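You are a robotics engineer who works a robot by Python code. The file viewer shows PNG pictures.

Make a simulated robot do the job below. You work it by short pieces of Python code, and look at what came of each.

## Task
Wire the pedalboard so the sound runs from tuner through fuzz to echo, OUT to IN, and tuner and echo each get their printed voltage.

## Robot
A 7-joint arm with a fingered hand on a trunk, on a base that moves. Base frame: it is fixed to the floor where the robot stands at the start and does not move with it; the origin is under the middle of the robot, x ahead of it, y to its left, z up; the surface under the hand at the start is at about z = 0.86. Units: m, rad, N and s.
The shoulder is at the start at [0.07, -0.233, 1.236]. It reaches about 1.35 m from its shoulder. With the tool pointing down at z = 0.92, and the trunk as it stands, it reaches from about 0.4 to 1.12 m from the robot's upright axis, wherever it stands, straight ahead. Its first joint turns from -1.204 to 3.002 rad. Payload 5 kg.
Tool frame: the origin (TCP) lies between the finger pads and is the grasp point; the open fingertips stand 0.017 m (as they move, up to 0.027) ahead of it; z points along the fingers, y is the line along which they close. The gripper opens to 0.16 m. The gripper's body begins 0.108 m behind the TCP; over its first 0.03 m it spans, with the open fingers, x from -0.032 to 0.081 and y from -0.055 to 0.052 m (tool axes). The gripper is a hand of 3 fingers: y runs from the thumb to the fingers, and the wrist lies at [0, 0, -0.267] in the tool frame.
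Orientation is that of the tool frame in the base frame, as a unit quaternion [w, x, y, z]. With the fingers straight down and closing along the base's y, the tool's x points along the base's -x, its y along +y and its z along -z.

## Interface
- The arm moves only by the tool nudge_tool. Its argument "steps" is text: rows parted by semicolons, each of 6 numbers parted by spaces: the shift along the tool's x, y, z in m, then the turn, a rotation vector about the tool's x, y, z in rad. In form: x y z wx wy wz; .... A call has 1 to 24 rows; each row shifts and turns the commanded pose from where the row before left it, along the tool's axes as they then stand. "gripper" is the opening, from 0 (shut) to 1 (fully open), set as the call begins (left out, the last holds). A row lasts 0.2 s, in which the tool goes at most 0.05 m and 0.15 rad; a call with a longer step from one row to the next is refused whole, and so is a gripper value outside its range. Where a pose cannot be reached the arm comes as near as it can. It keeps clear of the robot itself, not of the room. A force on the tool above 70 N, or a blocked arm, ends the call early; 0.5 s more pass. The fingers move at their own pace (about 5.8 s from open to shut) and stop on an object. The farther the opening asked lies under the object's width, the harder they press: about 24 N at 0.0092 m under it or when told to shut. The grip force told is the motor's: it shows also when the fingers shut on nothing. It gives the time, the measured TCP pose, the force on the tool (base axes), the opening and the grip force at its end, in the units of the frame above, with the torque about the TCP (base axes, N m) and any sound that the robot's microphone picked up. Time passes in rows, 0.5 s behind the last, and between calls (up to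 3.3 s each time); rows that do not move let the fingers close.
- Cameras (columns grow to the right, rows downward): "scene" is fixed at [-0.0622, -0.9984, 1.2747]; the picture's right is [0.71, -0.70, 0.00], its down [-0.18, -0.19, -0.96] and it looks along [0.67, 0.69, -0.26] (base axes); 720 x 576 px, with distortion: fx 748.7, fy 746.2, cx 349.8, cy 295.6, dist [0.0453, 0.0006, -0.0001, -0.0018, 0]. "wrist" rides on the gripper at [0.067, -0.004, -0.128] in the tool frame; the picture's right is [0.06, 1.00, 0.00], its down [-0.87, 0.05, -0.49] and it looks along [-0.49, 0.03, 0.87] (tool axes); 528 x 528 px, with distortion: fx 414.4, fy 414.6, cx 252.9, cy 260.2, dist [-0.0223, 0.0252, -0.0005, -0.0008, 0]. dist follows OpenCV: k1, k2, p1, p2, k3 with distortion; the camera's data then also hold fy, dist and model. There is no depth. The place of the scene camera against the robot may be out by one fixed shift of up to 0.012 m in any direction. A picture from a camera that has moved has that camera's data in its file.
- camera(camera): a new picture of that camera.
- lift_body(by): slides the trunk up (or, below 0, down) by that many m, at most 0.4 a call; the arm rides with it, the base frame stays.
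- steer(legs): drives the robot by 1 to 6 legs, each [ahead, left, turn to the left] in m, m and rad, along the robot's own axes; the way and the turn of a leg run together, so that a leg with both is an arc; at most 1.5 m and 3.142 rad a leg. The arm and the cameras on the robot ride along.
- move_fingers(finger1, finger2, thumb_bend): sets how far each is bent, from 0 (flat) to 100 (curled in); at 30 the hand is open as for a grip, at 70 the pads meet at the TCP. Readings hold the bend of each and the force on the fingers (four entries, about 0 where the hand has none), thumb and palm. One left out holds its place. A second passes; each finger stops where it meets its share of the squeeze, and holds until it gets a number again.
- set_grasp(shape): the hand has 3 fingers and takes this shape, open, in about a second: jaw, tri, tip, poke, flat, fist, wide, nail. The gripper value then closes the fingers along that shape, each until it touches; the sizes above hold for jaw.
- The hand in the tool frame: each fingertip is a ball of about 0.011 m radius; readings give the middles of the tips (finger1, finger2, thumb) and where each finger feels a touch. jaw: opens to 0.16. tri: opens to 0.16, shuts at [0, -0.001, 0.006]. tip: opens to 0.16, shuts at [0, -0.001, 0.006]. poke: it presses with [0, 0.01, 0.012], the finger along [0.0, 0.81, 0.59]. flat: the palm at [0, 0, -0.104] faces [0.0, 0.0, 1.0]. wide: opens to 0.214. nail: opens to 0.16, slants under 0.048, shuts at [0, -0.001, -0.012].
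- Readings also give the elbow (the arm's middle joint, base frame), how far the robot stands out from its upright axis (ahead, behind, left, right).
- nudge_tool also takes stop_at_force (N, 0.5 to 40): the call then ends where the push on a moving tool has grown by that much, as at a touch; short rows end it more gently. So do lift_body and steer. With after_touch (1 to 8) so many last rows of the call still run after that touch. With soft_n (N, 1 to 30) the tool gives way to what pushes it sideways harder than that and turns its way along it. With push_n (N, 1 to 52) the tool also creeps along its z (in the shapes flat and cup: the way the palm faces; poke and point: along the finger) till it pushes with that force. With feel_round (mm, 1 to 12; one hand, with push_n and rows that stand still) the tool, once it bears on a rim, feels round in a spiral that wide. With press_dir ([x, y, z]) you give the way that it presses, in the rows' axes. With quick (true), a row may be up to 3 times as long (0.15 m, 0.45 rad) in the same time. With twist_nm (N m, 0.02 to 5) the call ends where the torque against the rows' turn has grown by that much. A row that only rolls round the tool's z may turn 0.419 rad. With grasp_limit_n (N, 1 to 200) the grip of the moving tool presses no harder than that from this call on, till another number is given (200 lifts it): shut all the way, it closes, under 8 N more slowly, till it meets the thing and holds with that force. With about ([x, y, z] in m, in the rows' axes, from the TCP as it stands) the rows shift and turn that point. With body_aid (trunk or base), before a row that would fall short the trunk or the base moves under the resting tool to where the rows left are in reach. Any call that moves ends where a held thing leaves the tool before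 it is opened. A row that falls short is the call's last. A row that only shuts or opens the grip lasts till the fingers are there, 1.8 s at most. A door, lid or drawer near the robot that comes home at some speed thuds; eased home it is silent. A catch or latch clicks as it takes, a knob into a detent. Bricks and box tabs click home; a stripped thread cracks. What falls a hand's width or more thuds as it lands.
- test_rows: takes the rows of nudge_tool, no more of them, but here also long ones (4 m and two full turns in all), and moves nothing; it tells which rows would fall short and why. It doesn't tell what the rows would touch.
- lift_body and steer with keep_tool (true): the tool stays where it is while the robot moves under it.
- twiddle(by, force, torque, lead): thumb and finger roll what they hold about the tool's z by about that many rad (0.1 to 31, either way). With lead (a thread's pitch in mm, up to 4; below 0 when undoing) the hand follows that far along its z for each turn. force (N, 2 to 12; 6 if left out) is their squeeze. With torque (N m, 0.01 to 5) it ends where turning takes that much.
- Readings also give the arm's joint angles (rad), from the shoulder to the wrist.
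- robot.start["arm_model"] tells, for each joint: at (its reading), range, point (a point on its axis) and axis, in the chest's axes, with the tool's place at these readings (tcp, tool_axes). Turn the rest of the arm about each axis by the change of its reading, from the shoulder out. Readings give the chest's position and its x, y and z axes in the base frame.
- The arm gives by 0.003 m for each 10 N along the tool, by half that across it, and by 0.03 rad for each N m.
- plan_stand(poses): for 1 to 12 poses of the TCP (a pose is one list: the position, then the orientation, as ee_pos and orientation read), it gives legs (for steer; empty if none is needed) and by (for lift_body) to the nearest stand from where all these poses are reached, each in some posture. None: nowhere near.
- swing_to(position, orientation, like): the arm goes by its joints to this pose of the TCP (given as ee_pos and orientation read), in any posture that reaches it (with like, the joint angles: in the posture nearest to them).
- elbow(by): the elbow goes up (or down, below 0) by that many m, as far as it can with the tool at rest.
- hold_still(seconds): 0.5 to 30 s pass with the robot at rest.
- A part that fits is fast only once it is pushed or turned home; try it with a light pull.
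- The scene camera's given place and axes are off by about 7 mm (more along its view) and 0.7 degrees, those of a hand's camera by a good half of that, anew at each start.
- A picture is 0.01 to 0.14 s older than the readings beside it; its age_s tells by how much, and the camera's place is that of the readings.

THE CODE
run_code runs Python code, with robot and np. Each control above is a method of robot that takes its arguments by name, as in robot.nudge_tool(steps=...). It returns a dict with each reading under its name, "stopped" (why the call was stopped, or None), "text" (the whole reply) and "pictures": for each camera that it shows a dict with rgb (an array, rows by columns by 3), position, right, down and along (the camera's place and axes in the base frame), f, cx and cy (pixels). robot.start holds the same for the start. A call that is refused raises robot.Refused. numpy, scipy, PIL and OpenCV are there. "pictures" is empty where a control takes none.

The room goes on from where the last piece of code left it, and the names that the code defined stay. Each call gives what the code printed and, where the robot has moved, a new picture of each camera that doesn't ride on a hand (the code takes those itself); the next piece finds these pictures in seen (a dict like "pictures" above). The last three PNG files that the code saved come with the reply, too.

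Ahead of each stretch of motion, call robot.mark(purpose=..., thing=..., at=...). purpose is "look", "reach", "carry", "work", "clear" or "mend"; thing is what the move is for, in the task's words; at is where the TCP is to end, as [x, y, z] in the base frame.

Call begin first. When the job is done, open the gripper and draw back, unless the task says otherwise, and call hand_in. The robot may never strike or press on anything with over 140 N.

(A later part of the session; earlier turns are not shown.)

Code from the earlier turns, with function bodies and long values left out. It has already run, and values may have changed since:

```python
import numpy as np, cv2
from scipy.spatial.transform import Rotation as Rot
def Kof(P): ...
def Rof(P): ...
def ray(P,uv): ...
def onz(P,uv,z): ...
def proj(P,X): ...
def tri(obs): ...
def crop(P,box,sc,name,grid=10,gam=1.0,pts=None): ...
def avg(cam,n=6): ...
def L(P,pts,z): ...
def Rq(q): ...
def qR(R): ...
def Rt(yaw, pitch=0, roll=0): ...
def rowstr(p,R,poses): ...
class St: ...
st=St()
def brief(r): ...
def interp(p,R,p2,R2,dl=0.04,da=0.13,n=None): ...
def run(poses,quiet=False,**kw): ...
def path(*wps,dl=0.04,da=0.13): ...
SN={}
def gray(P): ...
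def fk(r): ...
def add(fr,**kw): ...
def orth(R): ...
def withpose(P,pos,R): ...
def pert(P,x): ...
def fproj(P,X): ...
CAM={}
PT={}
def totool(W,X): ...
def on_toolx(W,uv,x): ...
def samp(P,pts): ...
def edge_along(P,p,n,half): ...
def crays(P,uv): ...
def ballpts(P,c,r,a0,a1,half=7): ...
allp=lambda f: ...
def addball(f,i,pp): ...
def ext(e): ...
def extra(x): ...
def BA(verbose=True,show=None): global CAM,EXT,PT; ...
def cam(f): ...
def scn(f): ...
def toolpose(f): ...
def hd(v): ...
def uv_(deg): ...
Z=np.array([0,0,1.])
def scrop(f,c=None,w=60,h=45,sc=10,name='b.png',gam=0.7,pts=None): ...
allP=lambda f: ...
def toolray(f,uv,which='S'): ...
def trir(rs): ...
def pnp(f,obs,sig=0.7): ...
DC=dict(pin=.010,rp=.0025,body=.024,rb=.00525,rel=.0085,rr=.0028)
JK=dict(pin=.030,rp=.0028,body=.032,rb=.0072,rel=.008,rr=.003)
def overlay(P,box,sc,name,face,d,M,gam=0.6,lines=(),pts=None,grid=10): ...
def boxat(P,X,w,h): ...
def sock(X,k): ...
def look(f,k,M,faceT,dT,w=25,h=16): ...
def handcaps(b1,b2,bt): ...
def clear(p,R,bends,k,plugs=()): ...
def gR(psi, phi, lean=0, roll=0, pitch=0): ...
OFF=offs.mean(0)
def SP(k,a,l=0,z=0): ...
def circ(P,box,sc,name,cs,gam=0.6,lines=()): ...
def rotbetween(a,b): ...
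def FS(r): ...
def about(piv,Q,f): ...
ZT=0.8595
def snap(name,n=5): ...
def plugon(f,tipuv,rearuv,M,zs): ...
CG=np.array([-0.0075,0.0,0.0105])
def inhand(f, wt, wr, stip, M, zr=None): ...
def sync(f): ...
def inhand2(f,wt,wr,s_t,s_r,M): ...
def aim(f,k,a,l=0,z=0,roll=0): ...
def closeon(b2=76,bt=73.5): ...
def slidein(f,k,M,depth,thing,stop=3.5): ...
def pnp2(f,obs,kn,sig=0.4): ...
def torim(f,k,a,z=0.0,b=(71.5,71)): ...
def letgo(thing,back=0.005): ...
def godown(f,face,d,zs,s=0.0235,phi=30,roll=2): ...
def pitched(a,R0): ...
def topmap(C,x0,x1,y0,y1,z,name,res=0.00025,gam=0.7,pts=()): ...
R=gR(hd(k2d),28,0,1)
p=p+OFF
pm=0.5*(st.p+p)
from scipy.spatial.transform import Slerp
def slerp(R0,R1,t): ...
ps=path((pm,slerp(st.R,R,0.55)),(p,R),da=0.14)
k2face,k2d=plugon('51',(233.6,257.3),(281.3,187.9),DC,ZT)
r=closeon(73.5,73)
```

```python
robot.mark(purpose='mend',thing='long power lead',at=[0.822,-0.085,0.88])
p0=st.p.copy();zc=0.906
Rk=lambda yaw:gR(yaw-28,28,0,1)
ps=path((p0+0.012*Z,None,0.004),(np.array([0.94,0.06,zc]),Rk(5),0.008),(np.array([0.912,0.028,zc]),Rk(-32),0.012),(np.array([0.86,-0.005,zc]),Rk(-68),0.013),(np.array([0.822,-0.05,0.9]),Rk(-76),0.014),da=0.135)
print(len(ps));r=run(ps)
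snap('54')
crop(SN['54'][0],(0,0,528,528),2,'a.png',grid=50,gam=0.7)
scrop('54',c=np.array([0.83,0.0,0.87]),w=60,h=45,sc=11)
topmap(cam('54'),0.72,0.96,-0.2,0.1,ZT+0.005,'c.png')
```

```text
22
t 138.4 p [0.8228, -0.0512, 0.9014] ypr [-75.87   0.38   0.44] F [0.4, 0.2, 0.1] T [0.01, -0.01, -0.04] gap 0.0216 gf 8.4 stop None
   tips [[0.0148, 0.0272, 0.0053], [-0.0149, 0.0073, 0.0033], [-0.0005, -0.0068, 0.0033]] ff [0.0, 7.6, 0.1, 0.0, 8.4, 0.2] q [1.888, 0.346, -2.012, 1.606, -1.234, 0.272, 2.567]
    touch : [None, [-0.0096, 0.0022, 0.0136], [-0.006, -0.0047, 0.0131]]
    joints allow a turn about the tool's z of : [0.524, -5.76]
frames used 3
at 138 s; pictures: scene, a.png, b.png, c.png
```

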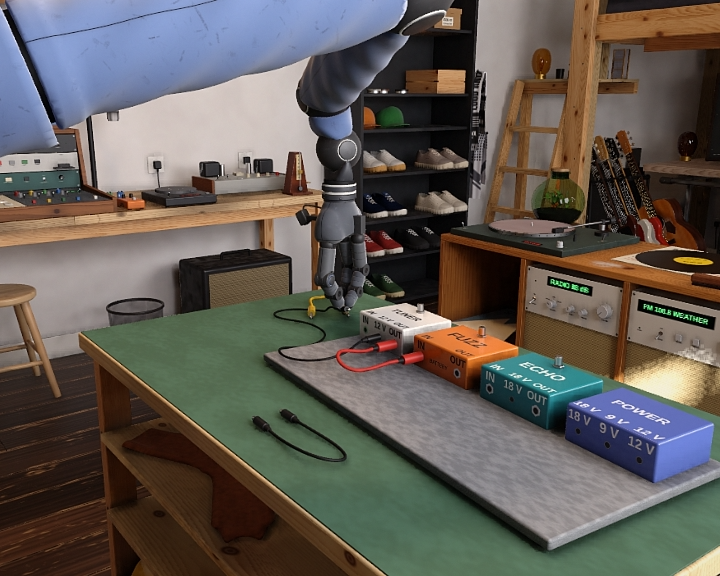

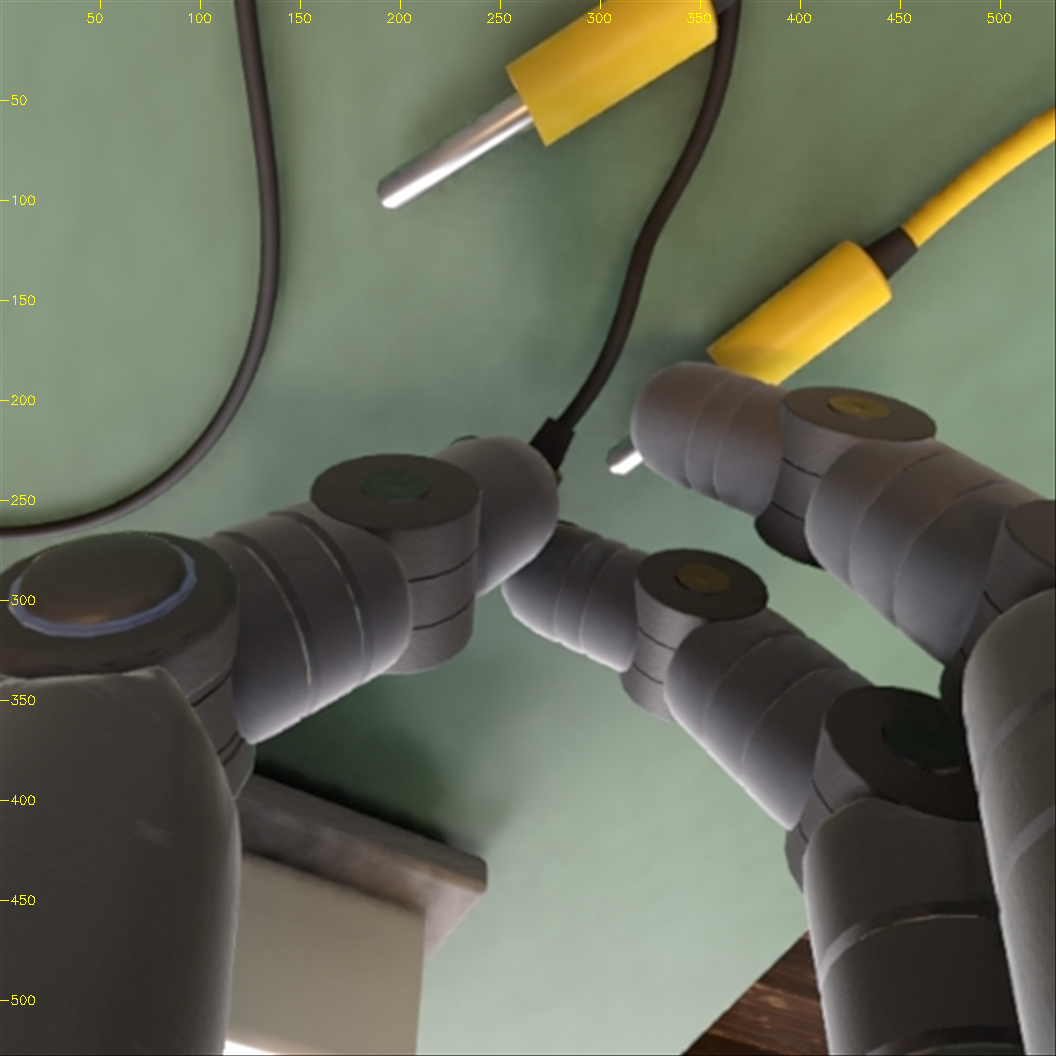

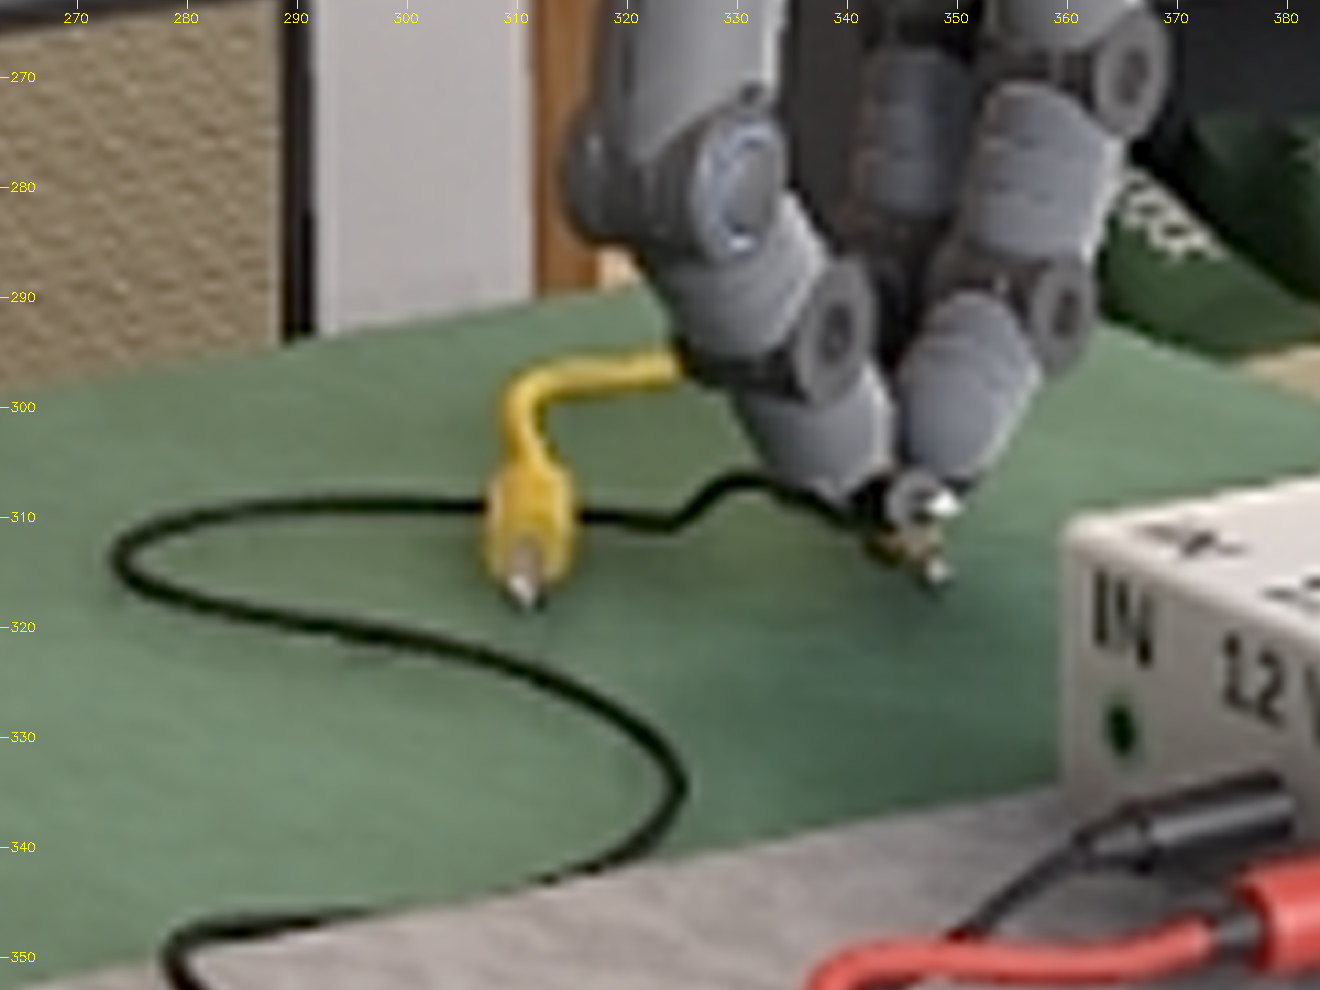

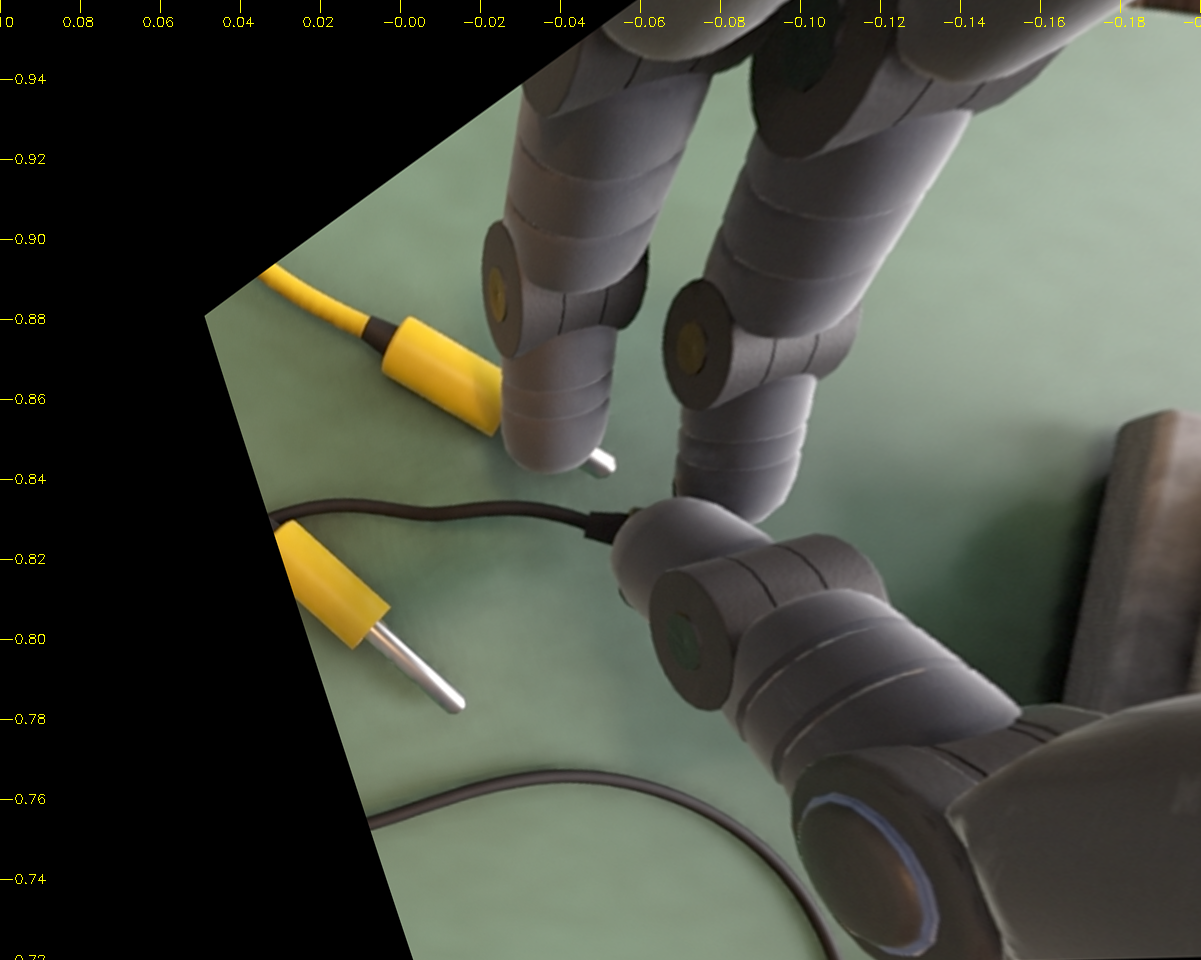

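```python
y2face,y2d=plugon('54',(310,231),(455,118.5),JK,ZT)
robot.mark(purpose='mend',thing='long power lead',at=[0.806,-0.07,0.88])
r=run(path((np.array([0.808,-0.066,0.886]),Rk(-74),0.009),(np.array([0.806,-0.07,0.8805]),Rk(-74),0.003)))
r=robot.move_fingers(finger2=65.5,thumb_bend=66);st.last=r;brief(r)
R=gR(hd(y2d),31,0,3.5);p=y2face-0.0235*y2d-R@CG;p[2]=ZT+0.0195+0.026;p=p+OFF
robot.mark(purpose='reach',thing='yellow patch lead',at=(p-0.027*Z).tolist())
ps=path((st.p+np.array([0.003,0.003,0.022]),None,0.012),(0.5*(st.p+p)+0.02*Z,slerp(st.R,R,0.5),0.03),(p,R,0.03))
r=run(ps)
snap('55')
crop(SN['55'][0],(0,0,528,528),2,'b.png',grid=50,gam=0.7)
overlay(cam('55'),(160,150,330,320),7,'a.png',y2face,y2d,JK)
scrop('55',c=np.array([0.83,0.0,0.87]),w=60,h=45,sc=11,name='c.png')
```

```text
len 68.2 of 67.2 heading -120.2 face [ 0.8571 -0.0262  0.8667]
t 140.0 p [0.8059, -0.0711, 0.8819] ypr [-73.99   0.18   0.71] F [0.5, 0.3, 1.5] T [0.02, -0.01, -0.01] gap 0.0216 gf 9.4 stop None
   tips [[0.0148, 0.0272, 0.0053], [-0.0149, 0.0073, 0.0033], [-0.0005, -0.0068, 0.0033]] ff [0.1, 8.4, 0.0, 0.0, 9.5, 0.0] q [1.881, 0.387, -2.032, 1.669, -1.204, 0.234, 2.552]
    touch : [None, [-0.0089, 0.0028, 0.0131], [-0.0053, -0.0052, 0.0122]]
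    joints allow a turn about the tool's z of : [0.524, -5.76]
t 141.0 p [0.8055, -0.0709, 0.8813] ypr [-73.99   0.18   0.71] F [0.4, 0.2, 1.6] T [0.01, -0.01, 0.0] gap 0.0347 gf 0.1 stop None
   tips [[0.0148, 0.0272, 0.0053], [-0.0149, 0.0197, 0.0058], [-0.0005, -0.0204, 0.0047]] ff [0.0, 0.0, 0.0, 0.1, 0.1, 0.1] q [1.881, 0.387, -2.033, 1.667, -1.204, 0.234, 2.552]
    mean force : [-0.22, 0.36, 0.58]
t 142.9 p [0.8661, 0.0011, 0.908] ypr [-89.32   1.8    2.91] F [-0.3, 0.7, 0.7] T [0.0, 0.05, -0.01] gap 0.0341 gf 0.1 stop None
   tips [[0.0148, 0.0272, 0.0053], [-0.0149, 0.0197, 0.0058], [-0.0003, -0.0206, 0.0054]] ff [0.0, 0.1, 0.0, 0.0, 0.1, 0.0] q [1.864, 0.229, -1.99, 1.454, -1.269, 0.262, 2.77]
    joints allow a turn about the tool's z of : [0.175, -5.934]
frames used 3
at 143 s; pictures: scene, b.png, a.png, c.png
```

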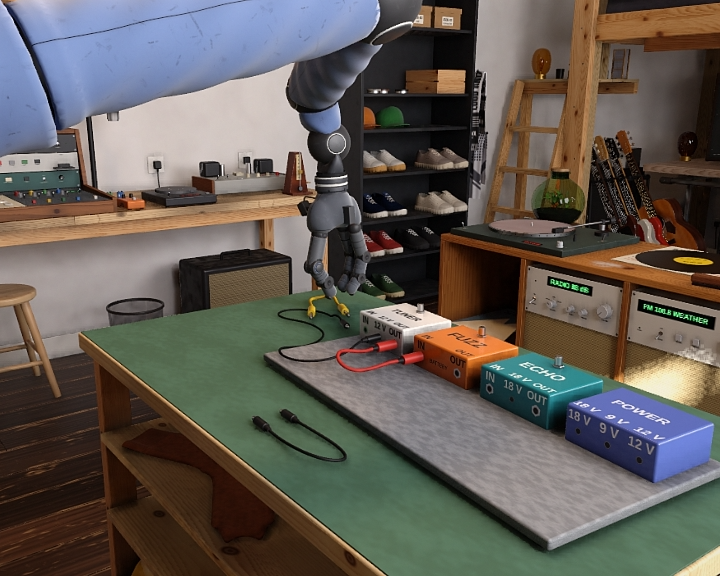

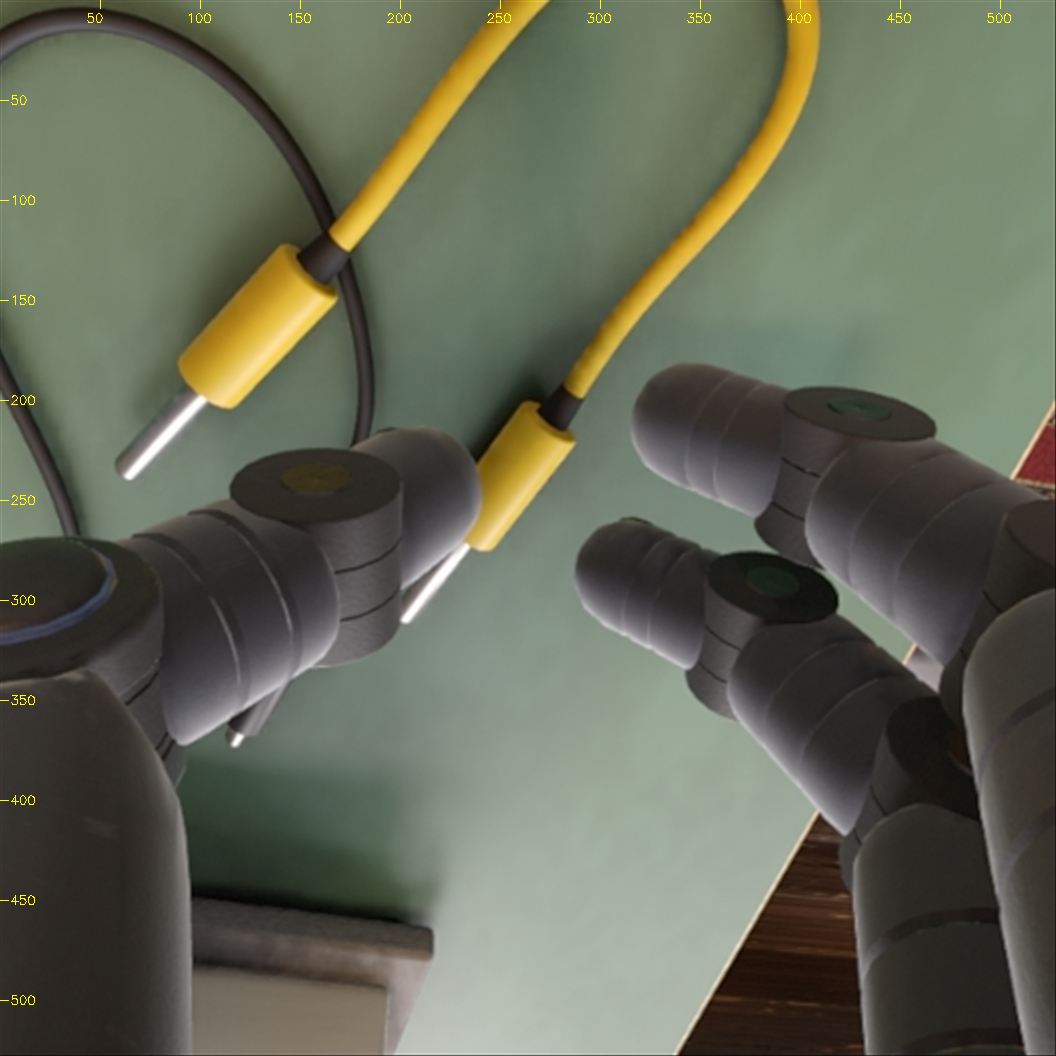

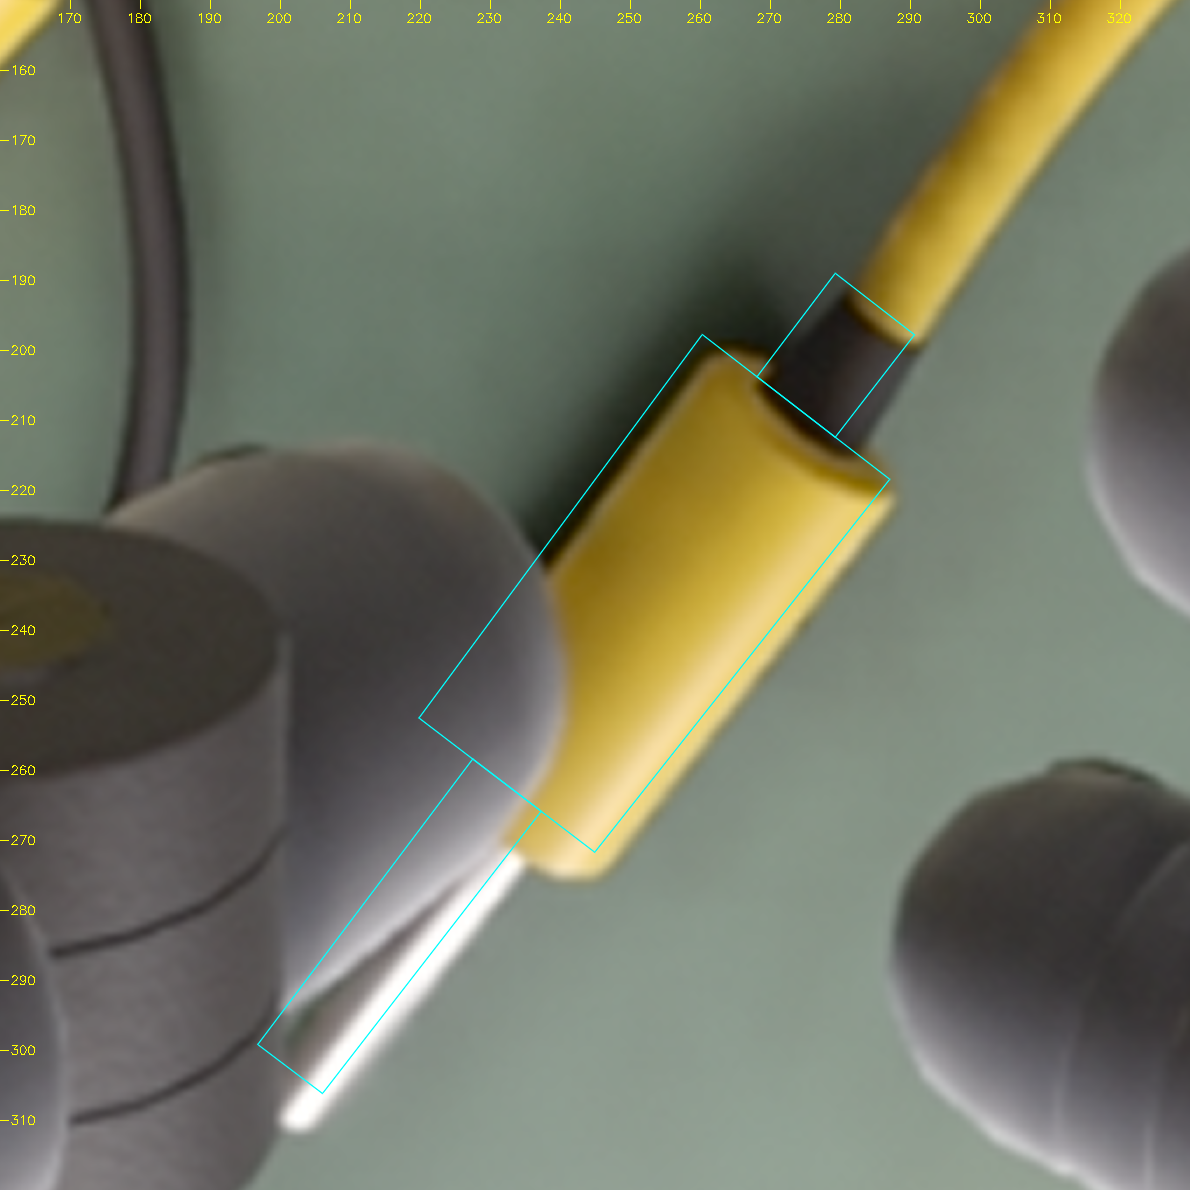

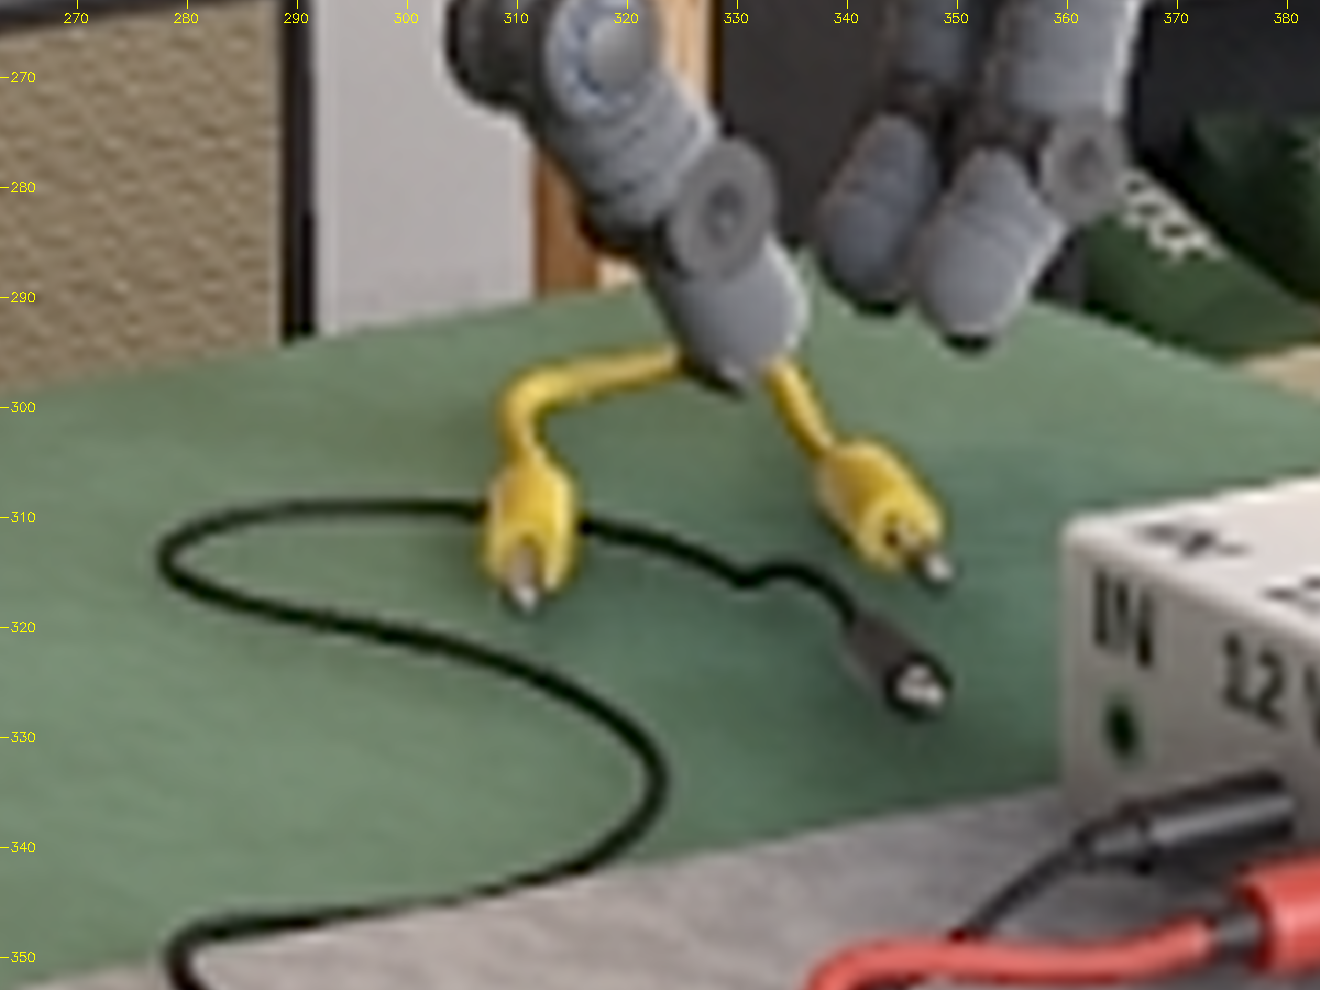

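```python
y2face,y2d=plugon('55',(202.3,305.5),(286,195.8),JK,ZT)
r=godown('55',y2face,y2d,ZT,s=0.023,phi=31,roll=3.5)
snap('56')
def centre(f,z=0.0115): return fproj(cam(f),toolpose(f)[0]+toolpose(f)[1]@np.array([-0.0075,0,z]))
overlay(cam('56'),(170,190,350,370),6,'a.png',y2face,y2d,JK,pts=centre('56'))
crop(SN['27'][0],(170,190,350,370),6,'b.png',gam=0.6,pts=centre('27'))
crop(SN['47'][0],(170,190,350,370),6,'c.png',gam=0.6,pts=centre('47'))
```

```text
len 67.8 of 67.2 heading -120.0 face [ 0.8576 -0.0276  0.8667]
t 145.6 p [0.8692, -0.0004, 0.8798] ypr [-88.74   1.73   2.65] F [-0.4, -0.1, 2.1] T [0.02, 0.09, 0.0] gap 0.0337 gf 1.7 stop stopped in row 10: the force on the tool changed by as much as was asked; the commanded pose now lies on the row's line, as far along as the tool got
   tips [[0.0148, 0.0272, 0.0053], [-0.0149, 0.0197, 0.0058], [-0.0003, -0.0206, 0.0054]] ff [0.0, 0.0, 0.1, 0.0, 2.6, 0.1] q [1.838, 0.225, -2.009, 1.44, -1.241, 0.246, 2.754]
    touch : [None, None, [0.0075, -0.0233, 0.0188]]
    joints allow a turn about the tool's z of : [0.349, -5.934]
    stopped in row 10 : the force on the tool changed by as much as was asked; the commanded pose now lies on the row's line, as far along as the tool got
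at 146 s; pictures: scene, a.png, b.png, c.png
```

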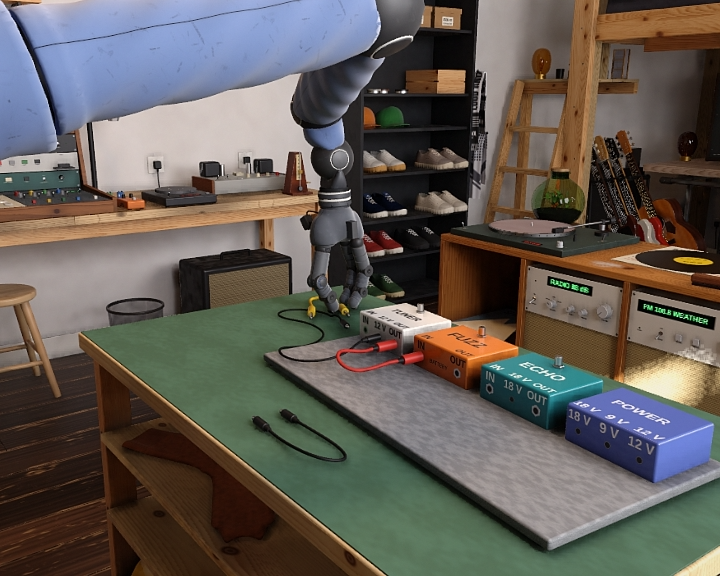

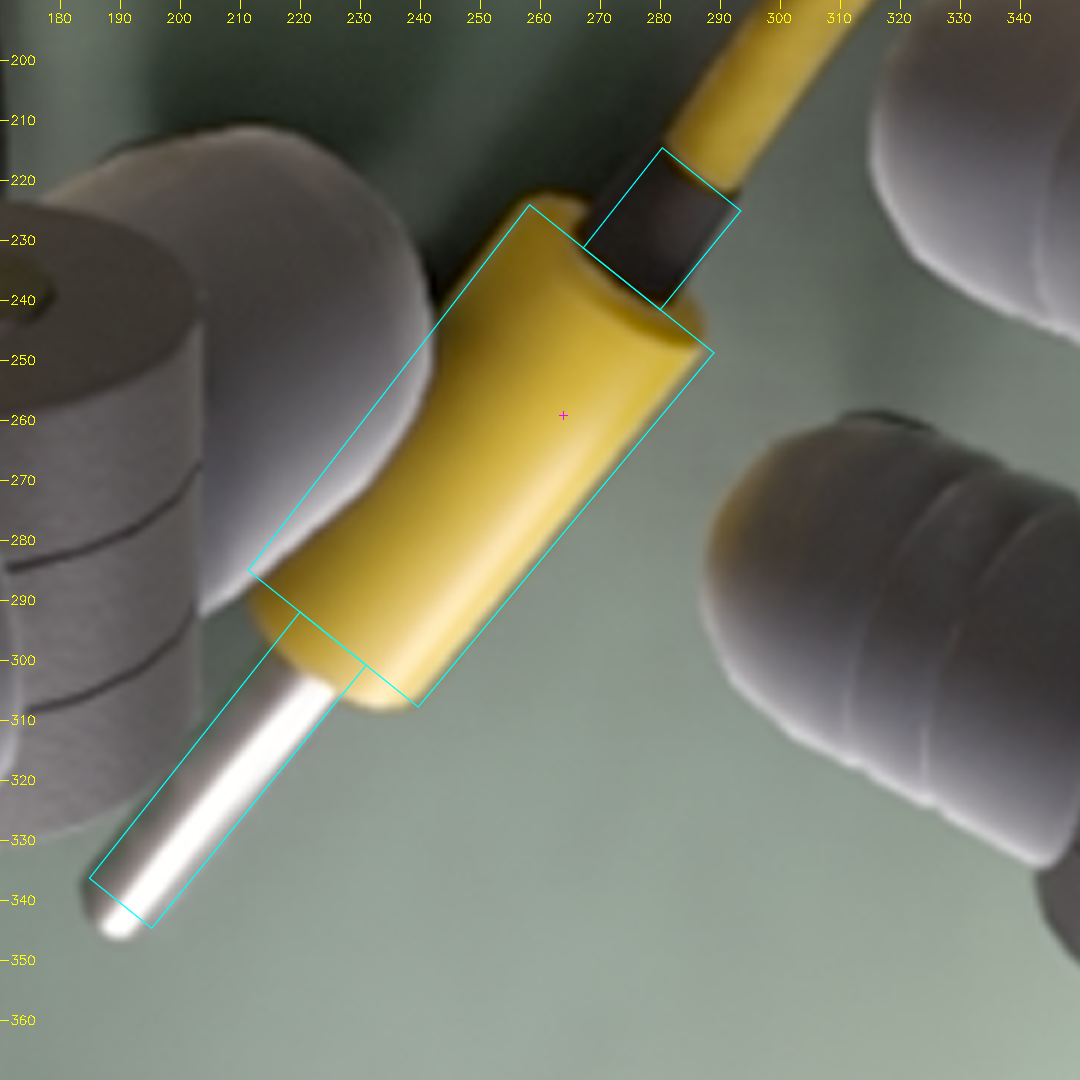

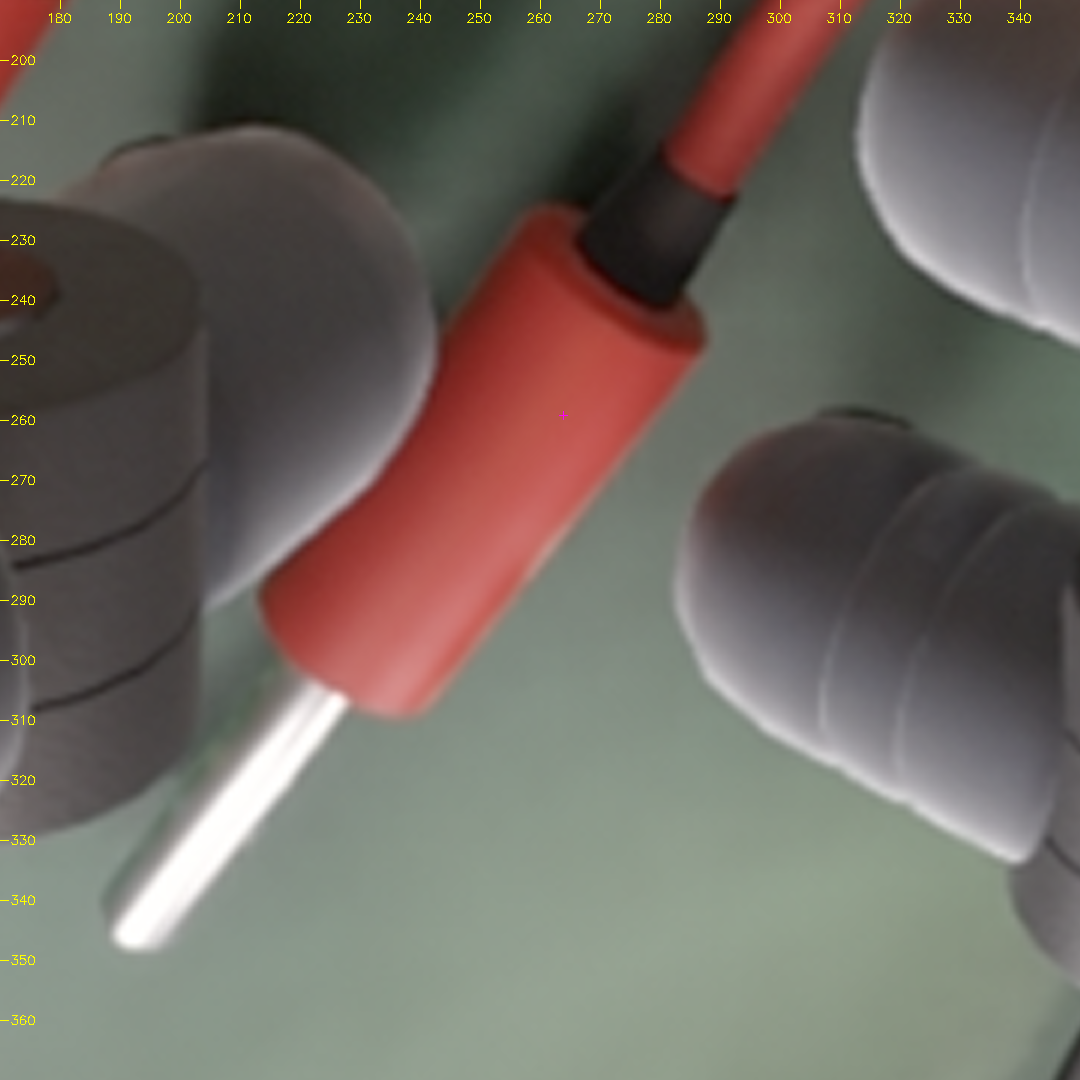

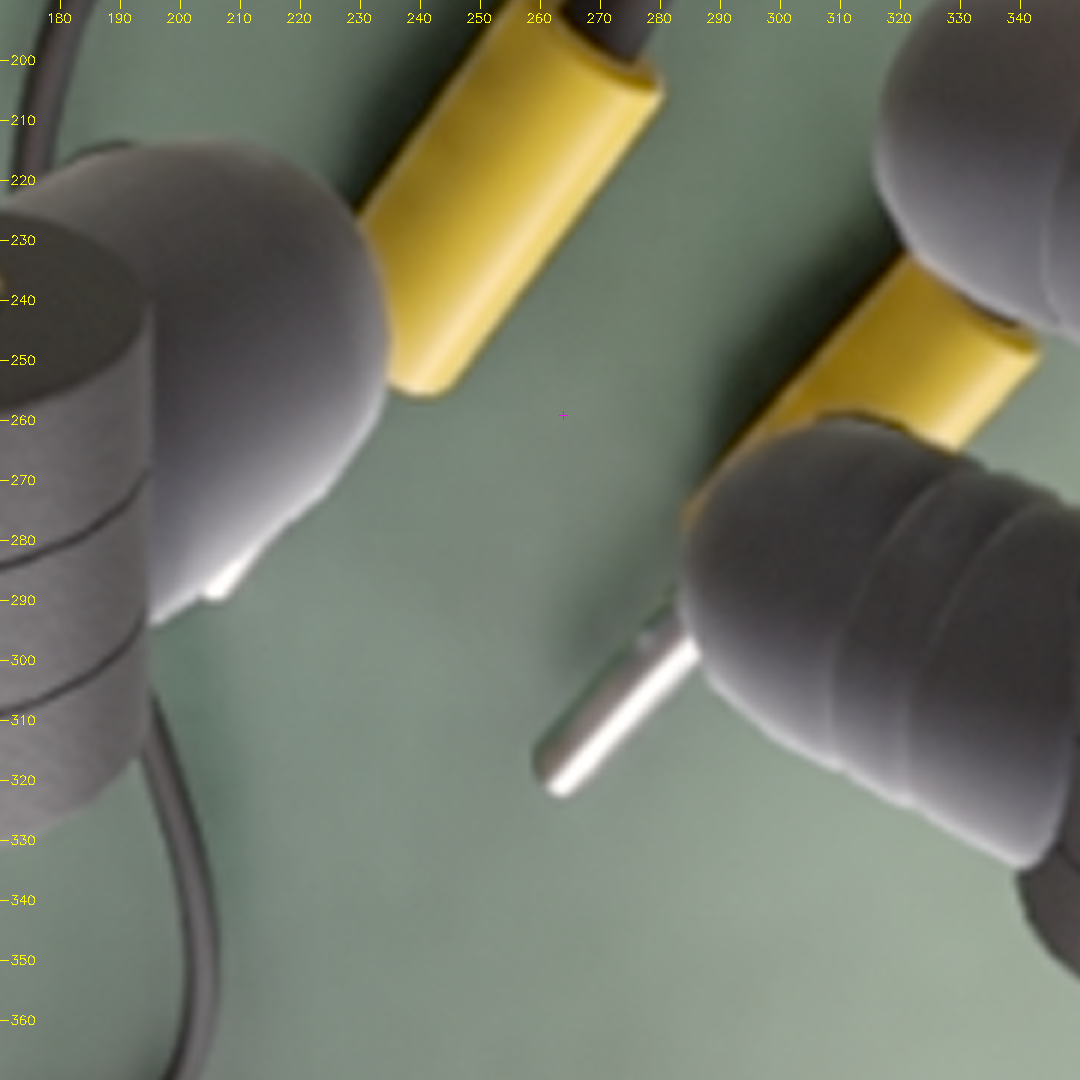

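```python
r=run(path((st.p-0.0015*Z-0.0006*st.R[:,1],None)),quiet=True);print(r['wrist_force'])
r=robot.move_fingers(finger2=75.7,thumb_bend=74);st.last=r;brief(r)
snap('57')
crop(SN['57'][0],(170,190,350,370),6,'a.png',gam=0.6)
crop(SN['28'][0],(170,190,350,370),6,'b.png',gam=0.6)
for k,uv in dict(eIN=(489,388.3),e18=(511.2,398.9),eOUT=(535.3,410.4),p18=(577.6,430.7),p9=(607,444.6),p12=(639,459.7)).items():
    X=onz(CAM['S'],uv,0.894);print(k,X,sock(X,'fOUT'))
for k in('30','31','32'): print(k,sock(SN[k][0]['tp'],'tOUT'))
```

```text
[0.6, -0.7, 4.8]
t 147.3 p [0.8685, -0.0004, 0.8784] ypr [-88.59   1.82   2.89] F [0.1, -0.7, 2.1] T [-0.04, -0.01, -0.02] gap 0.0253 gf 10.1 stop None
   tips [[0.0151, 0.0269, 0.0069], [-0.0156, 0.0107, 0.004], [0.0003, -0.0102, 0.0036]] ff [0.1, 10.1, 0.0, 0.1, 9.8, 0.1] q [1.836, 0.225, -2.009, 1.442, -1.241, 0.243, 2.758]
    mean force : [-0.71, -0.65, 3.48]
    touch : [None, [-0.0098, 0.0056, 0.0111], [-0.0043, -0.0045, 0.0084]]
frames used 2
eIN [ 0.689  -0.4727  0.894 ] [  0.51 -62.89  -0.18]
e18 [ 0.6811 -0.5117  0.894 ] [   0.54 -102.75   -0.18]
eOUT [ 0.673  -0.5511  0.894 ] [   0.6  -143.     -0.18]
p18 [ 0.66  -0.614  0.894] [   0.47 -207.19   -0.18]
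p9 [ 0.6523 -0.6531  0.894 ] [   0.81 -247.07   -0.18]
p12 [ 0.6447 -0.6923  0.894 ] [   1.22 -286.95   -0.18]
30 [-115.61  -25.02   81.69]
31 [-118.56  -77.89   92.49]
32 [-68.05  -5.06  14.69]
at 147 s; pictures: scene, a.png, b.png
```

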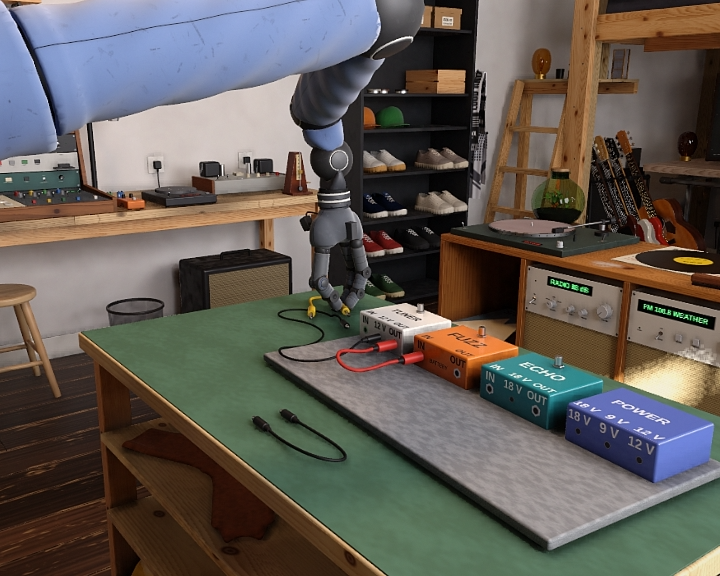

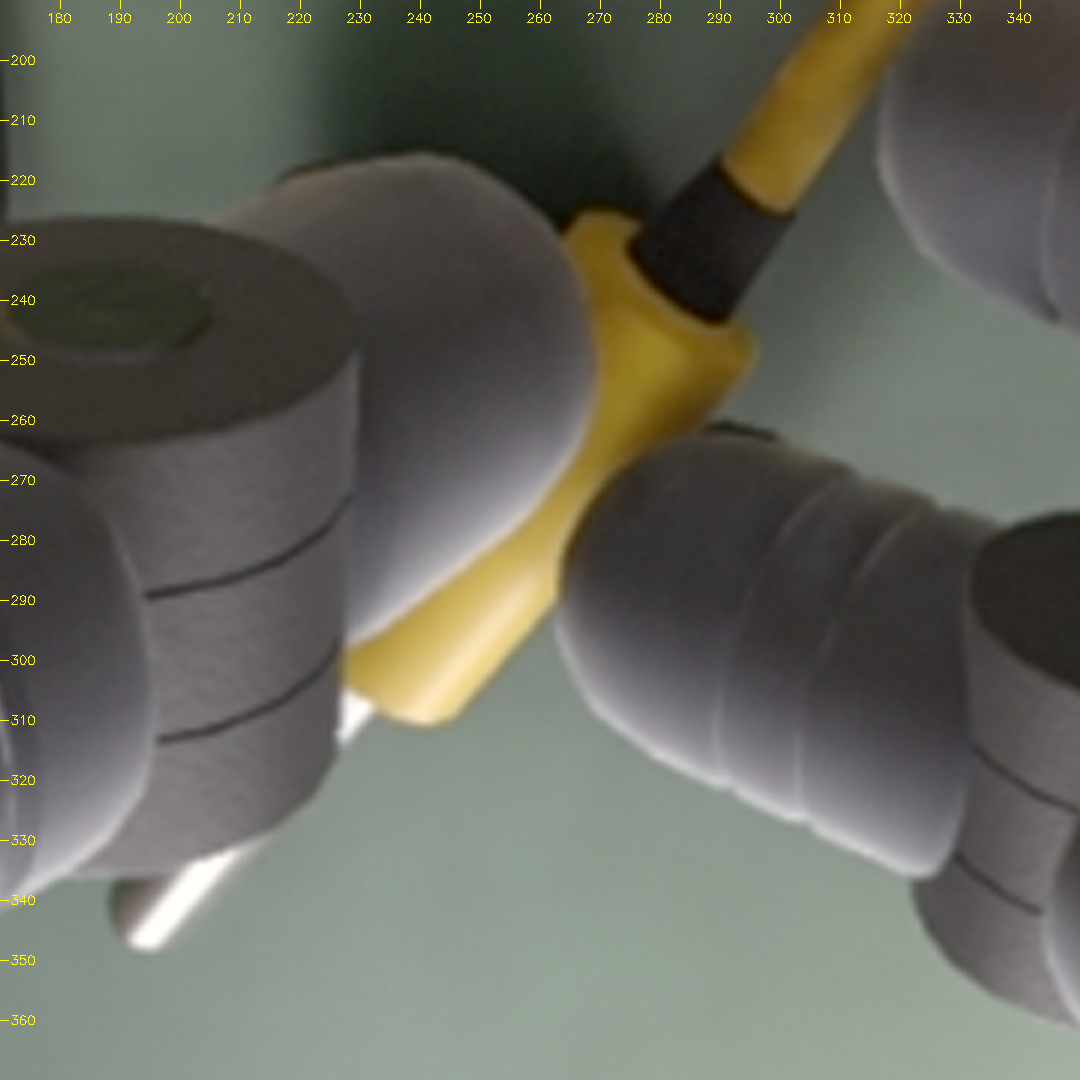

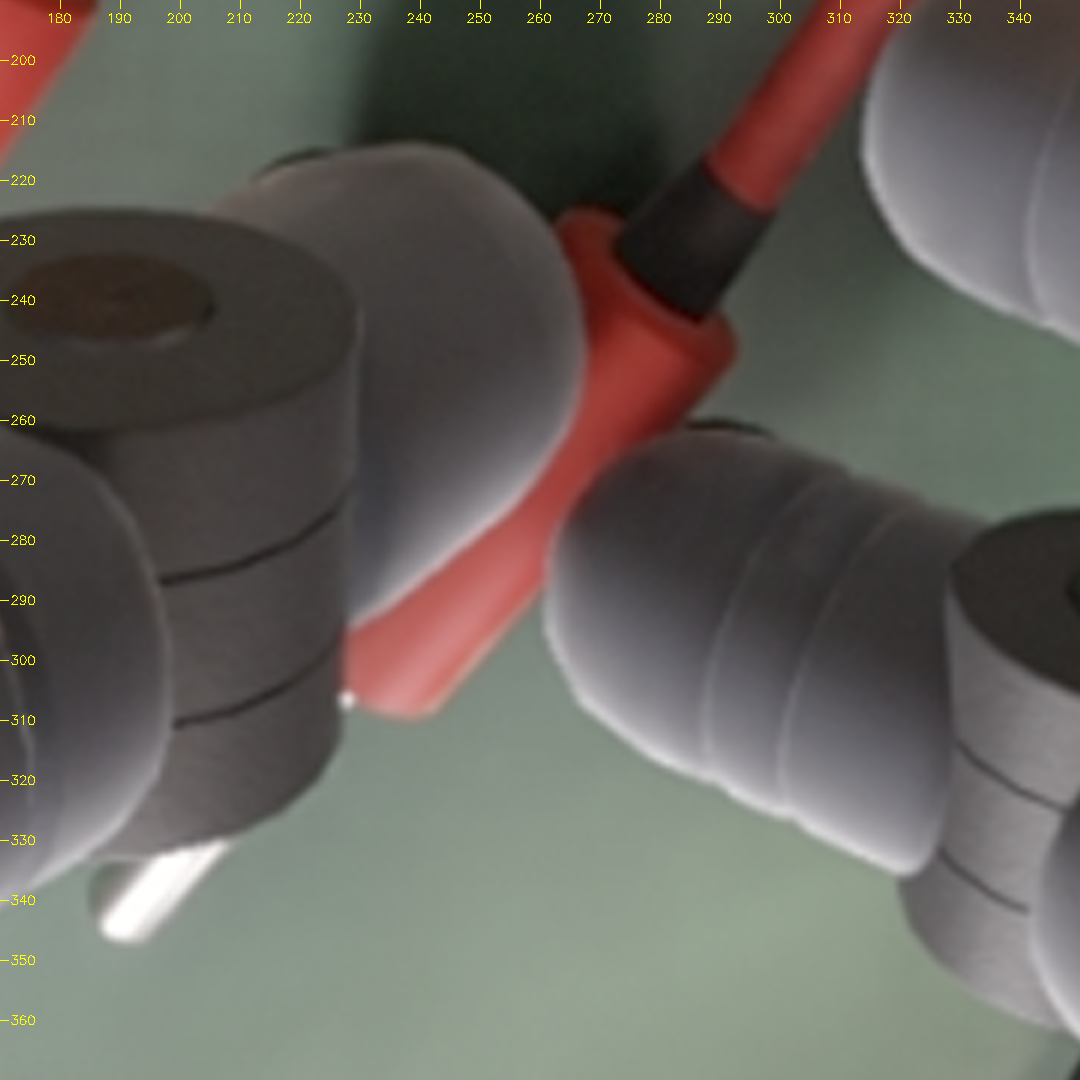

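```python
for k,uv in dict(eIN=(489,388.3),e18=(511.2,398.9),eOUT=(535.3,410.4),p18=(577.6,430.7),p9=(607,444.6),p12=(639,459.7)).items():
    PT[k]=onz(CAM['S'],uv,0.894); add('S',**{k:uv})
robot.mark(purpose='carry',thing='yellow patch lead',at=SP('fOUT',-68,-5,14.7).tolist())
p0=st.p.copy();Ry=lambda psi:gR(psi,32.5,0,3.3)
ps=path((p0+0.012*Z,None,0.004),(p0+np.array([-0.008,0.003,0.045]),None,0.009),(np.array([0.84,0.012,0.99]),None,0.015),(np.array([0.825,0.005,1.025]),Ry(-115),0.02),(np.array([0.78,-0.02,1.035]),Ry(-95),0.022))
r=run(ps)
snap('58')
crop(SN['58'][0],(0,0,528,528),2,'a.png',grid=50,gam=0.7)
scrop('58',c=st.p-0.07*Z,w=75,h=70,sc=8)
```

```text
t 151.4 p [0.7784, -0.0215, 1.0351] ypr [-62.73   2.22   2.96] F [-0.6, -0.8, -0.4] T [0.0, 0.01, -0.02] gap 0.0252 gf 9.8 stop None
   tips [[0.0151, 0.0269, 0.0069], [-0.0156, 0.0107, 0.004], [0.0003, -0.0102, 0.0036]] ff [0.1, 10.4, 0.0, 0.0, 9.0, 0.0] q [2.096, 0.333, -1.991, 1.74, -1.253, 0.377, 2.468]
    touch : [None, [-0.0098, 0.0058, 0.013], [-0.0043, -0.0038, 0.0088]]
    joints allow a turn about the tool's z of : [0.524, -5.585]
frames used 1
at 151 s; pictures: scene, a.png, b.png
```

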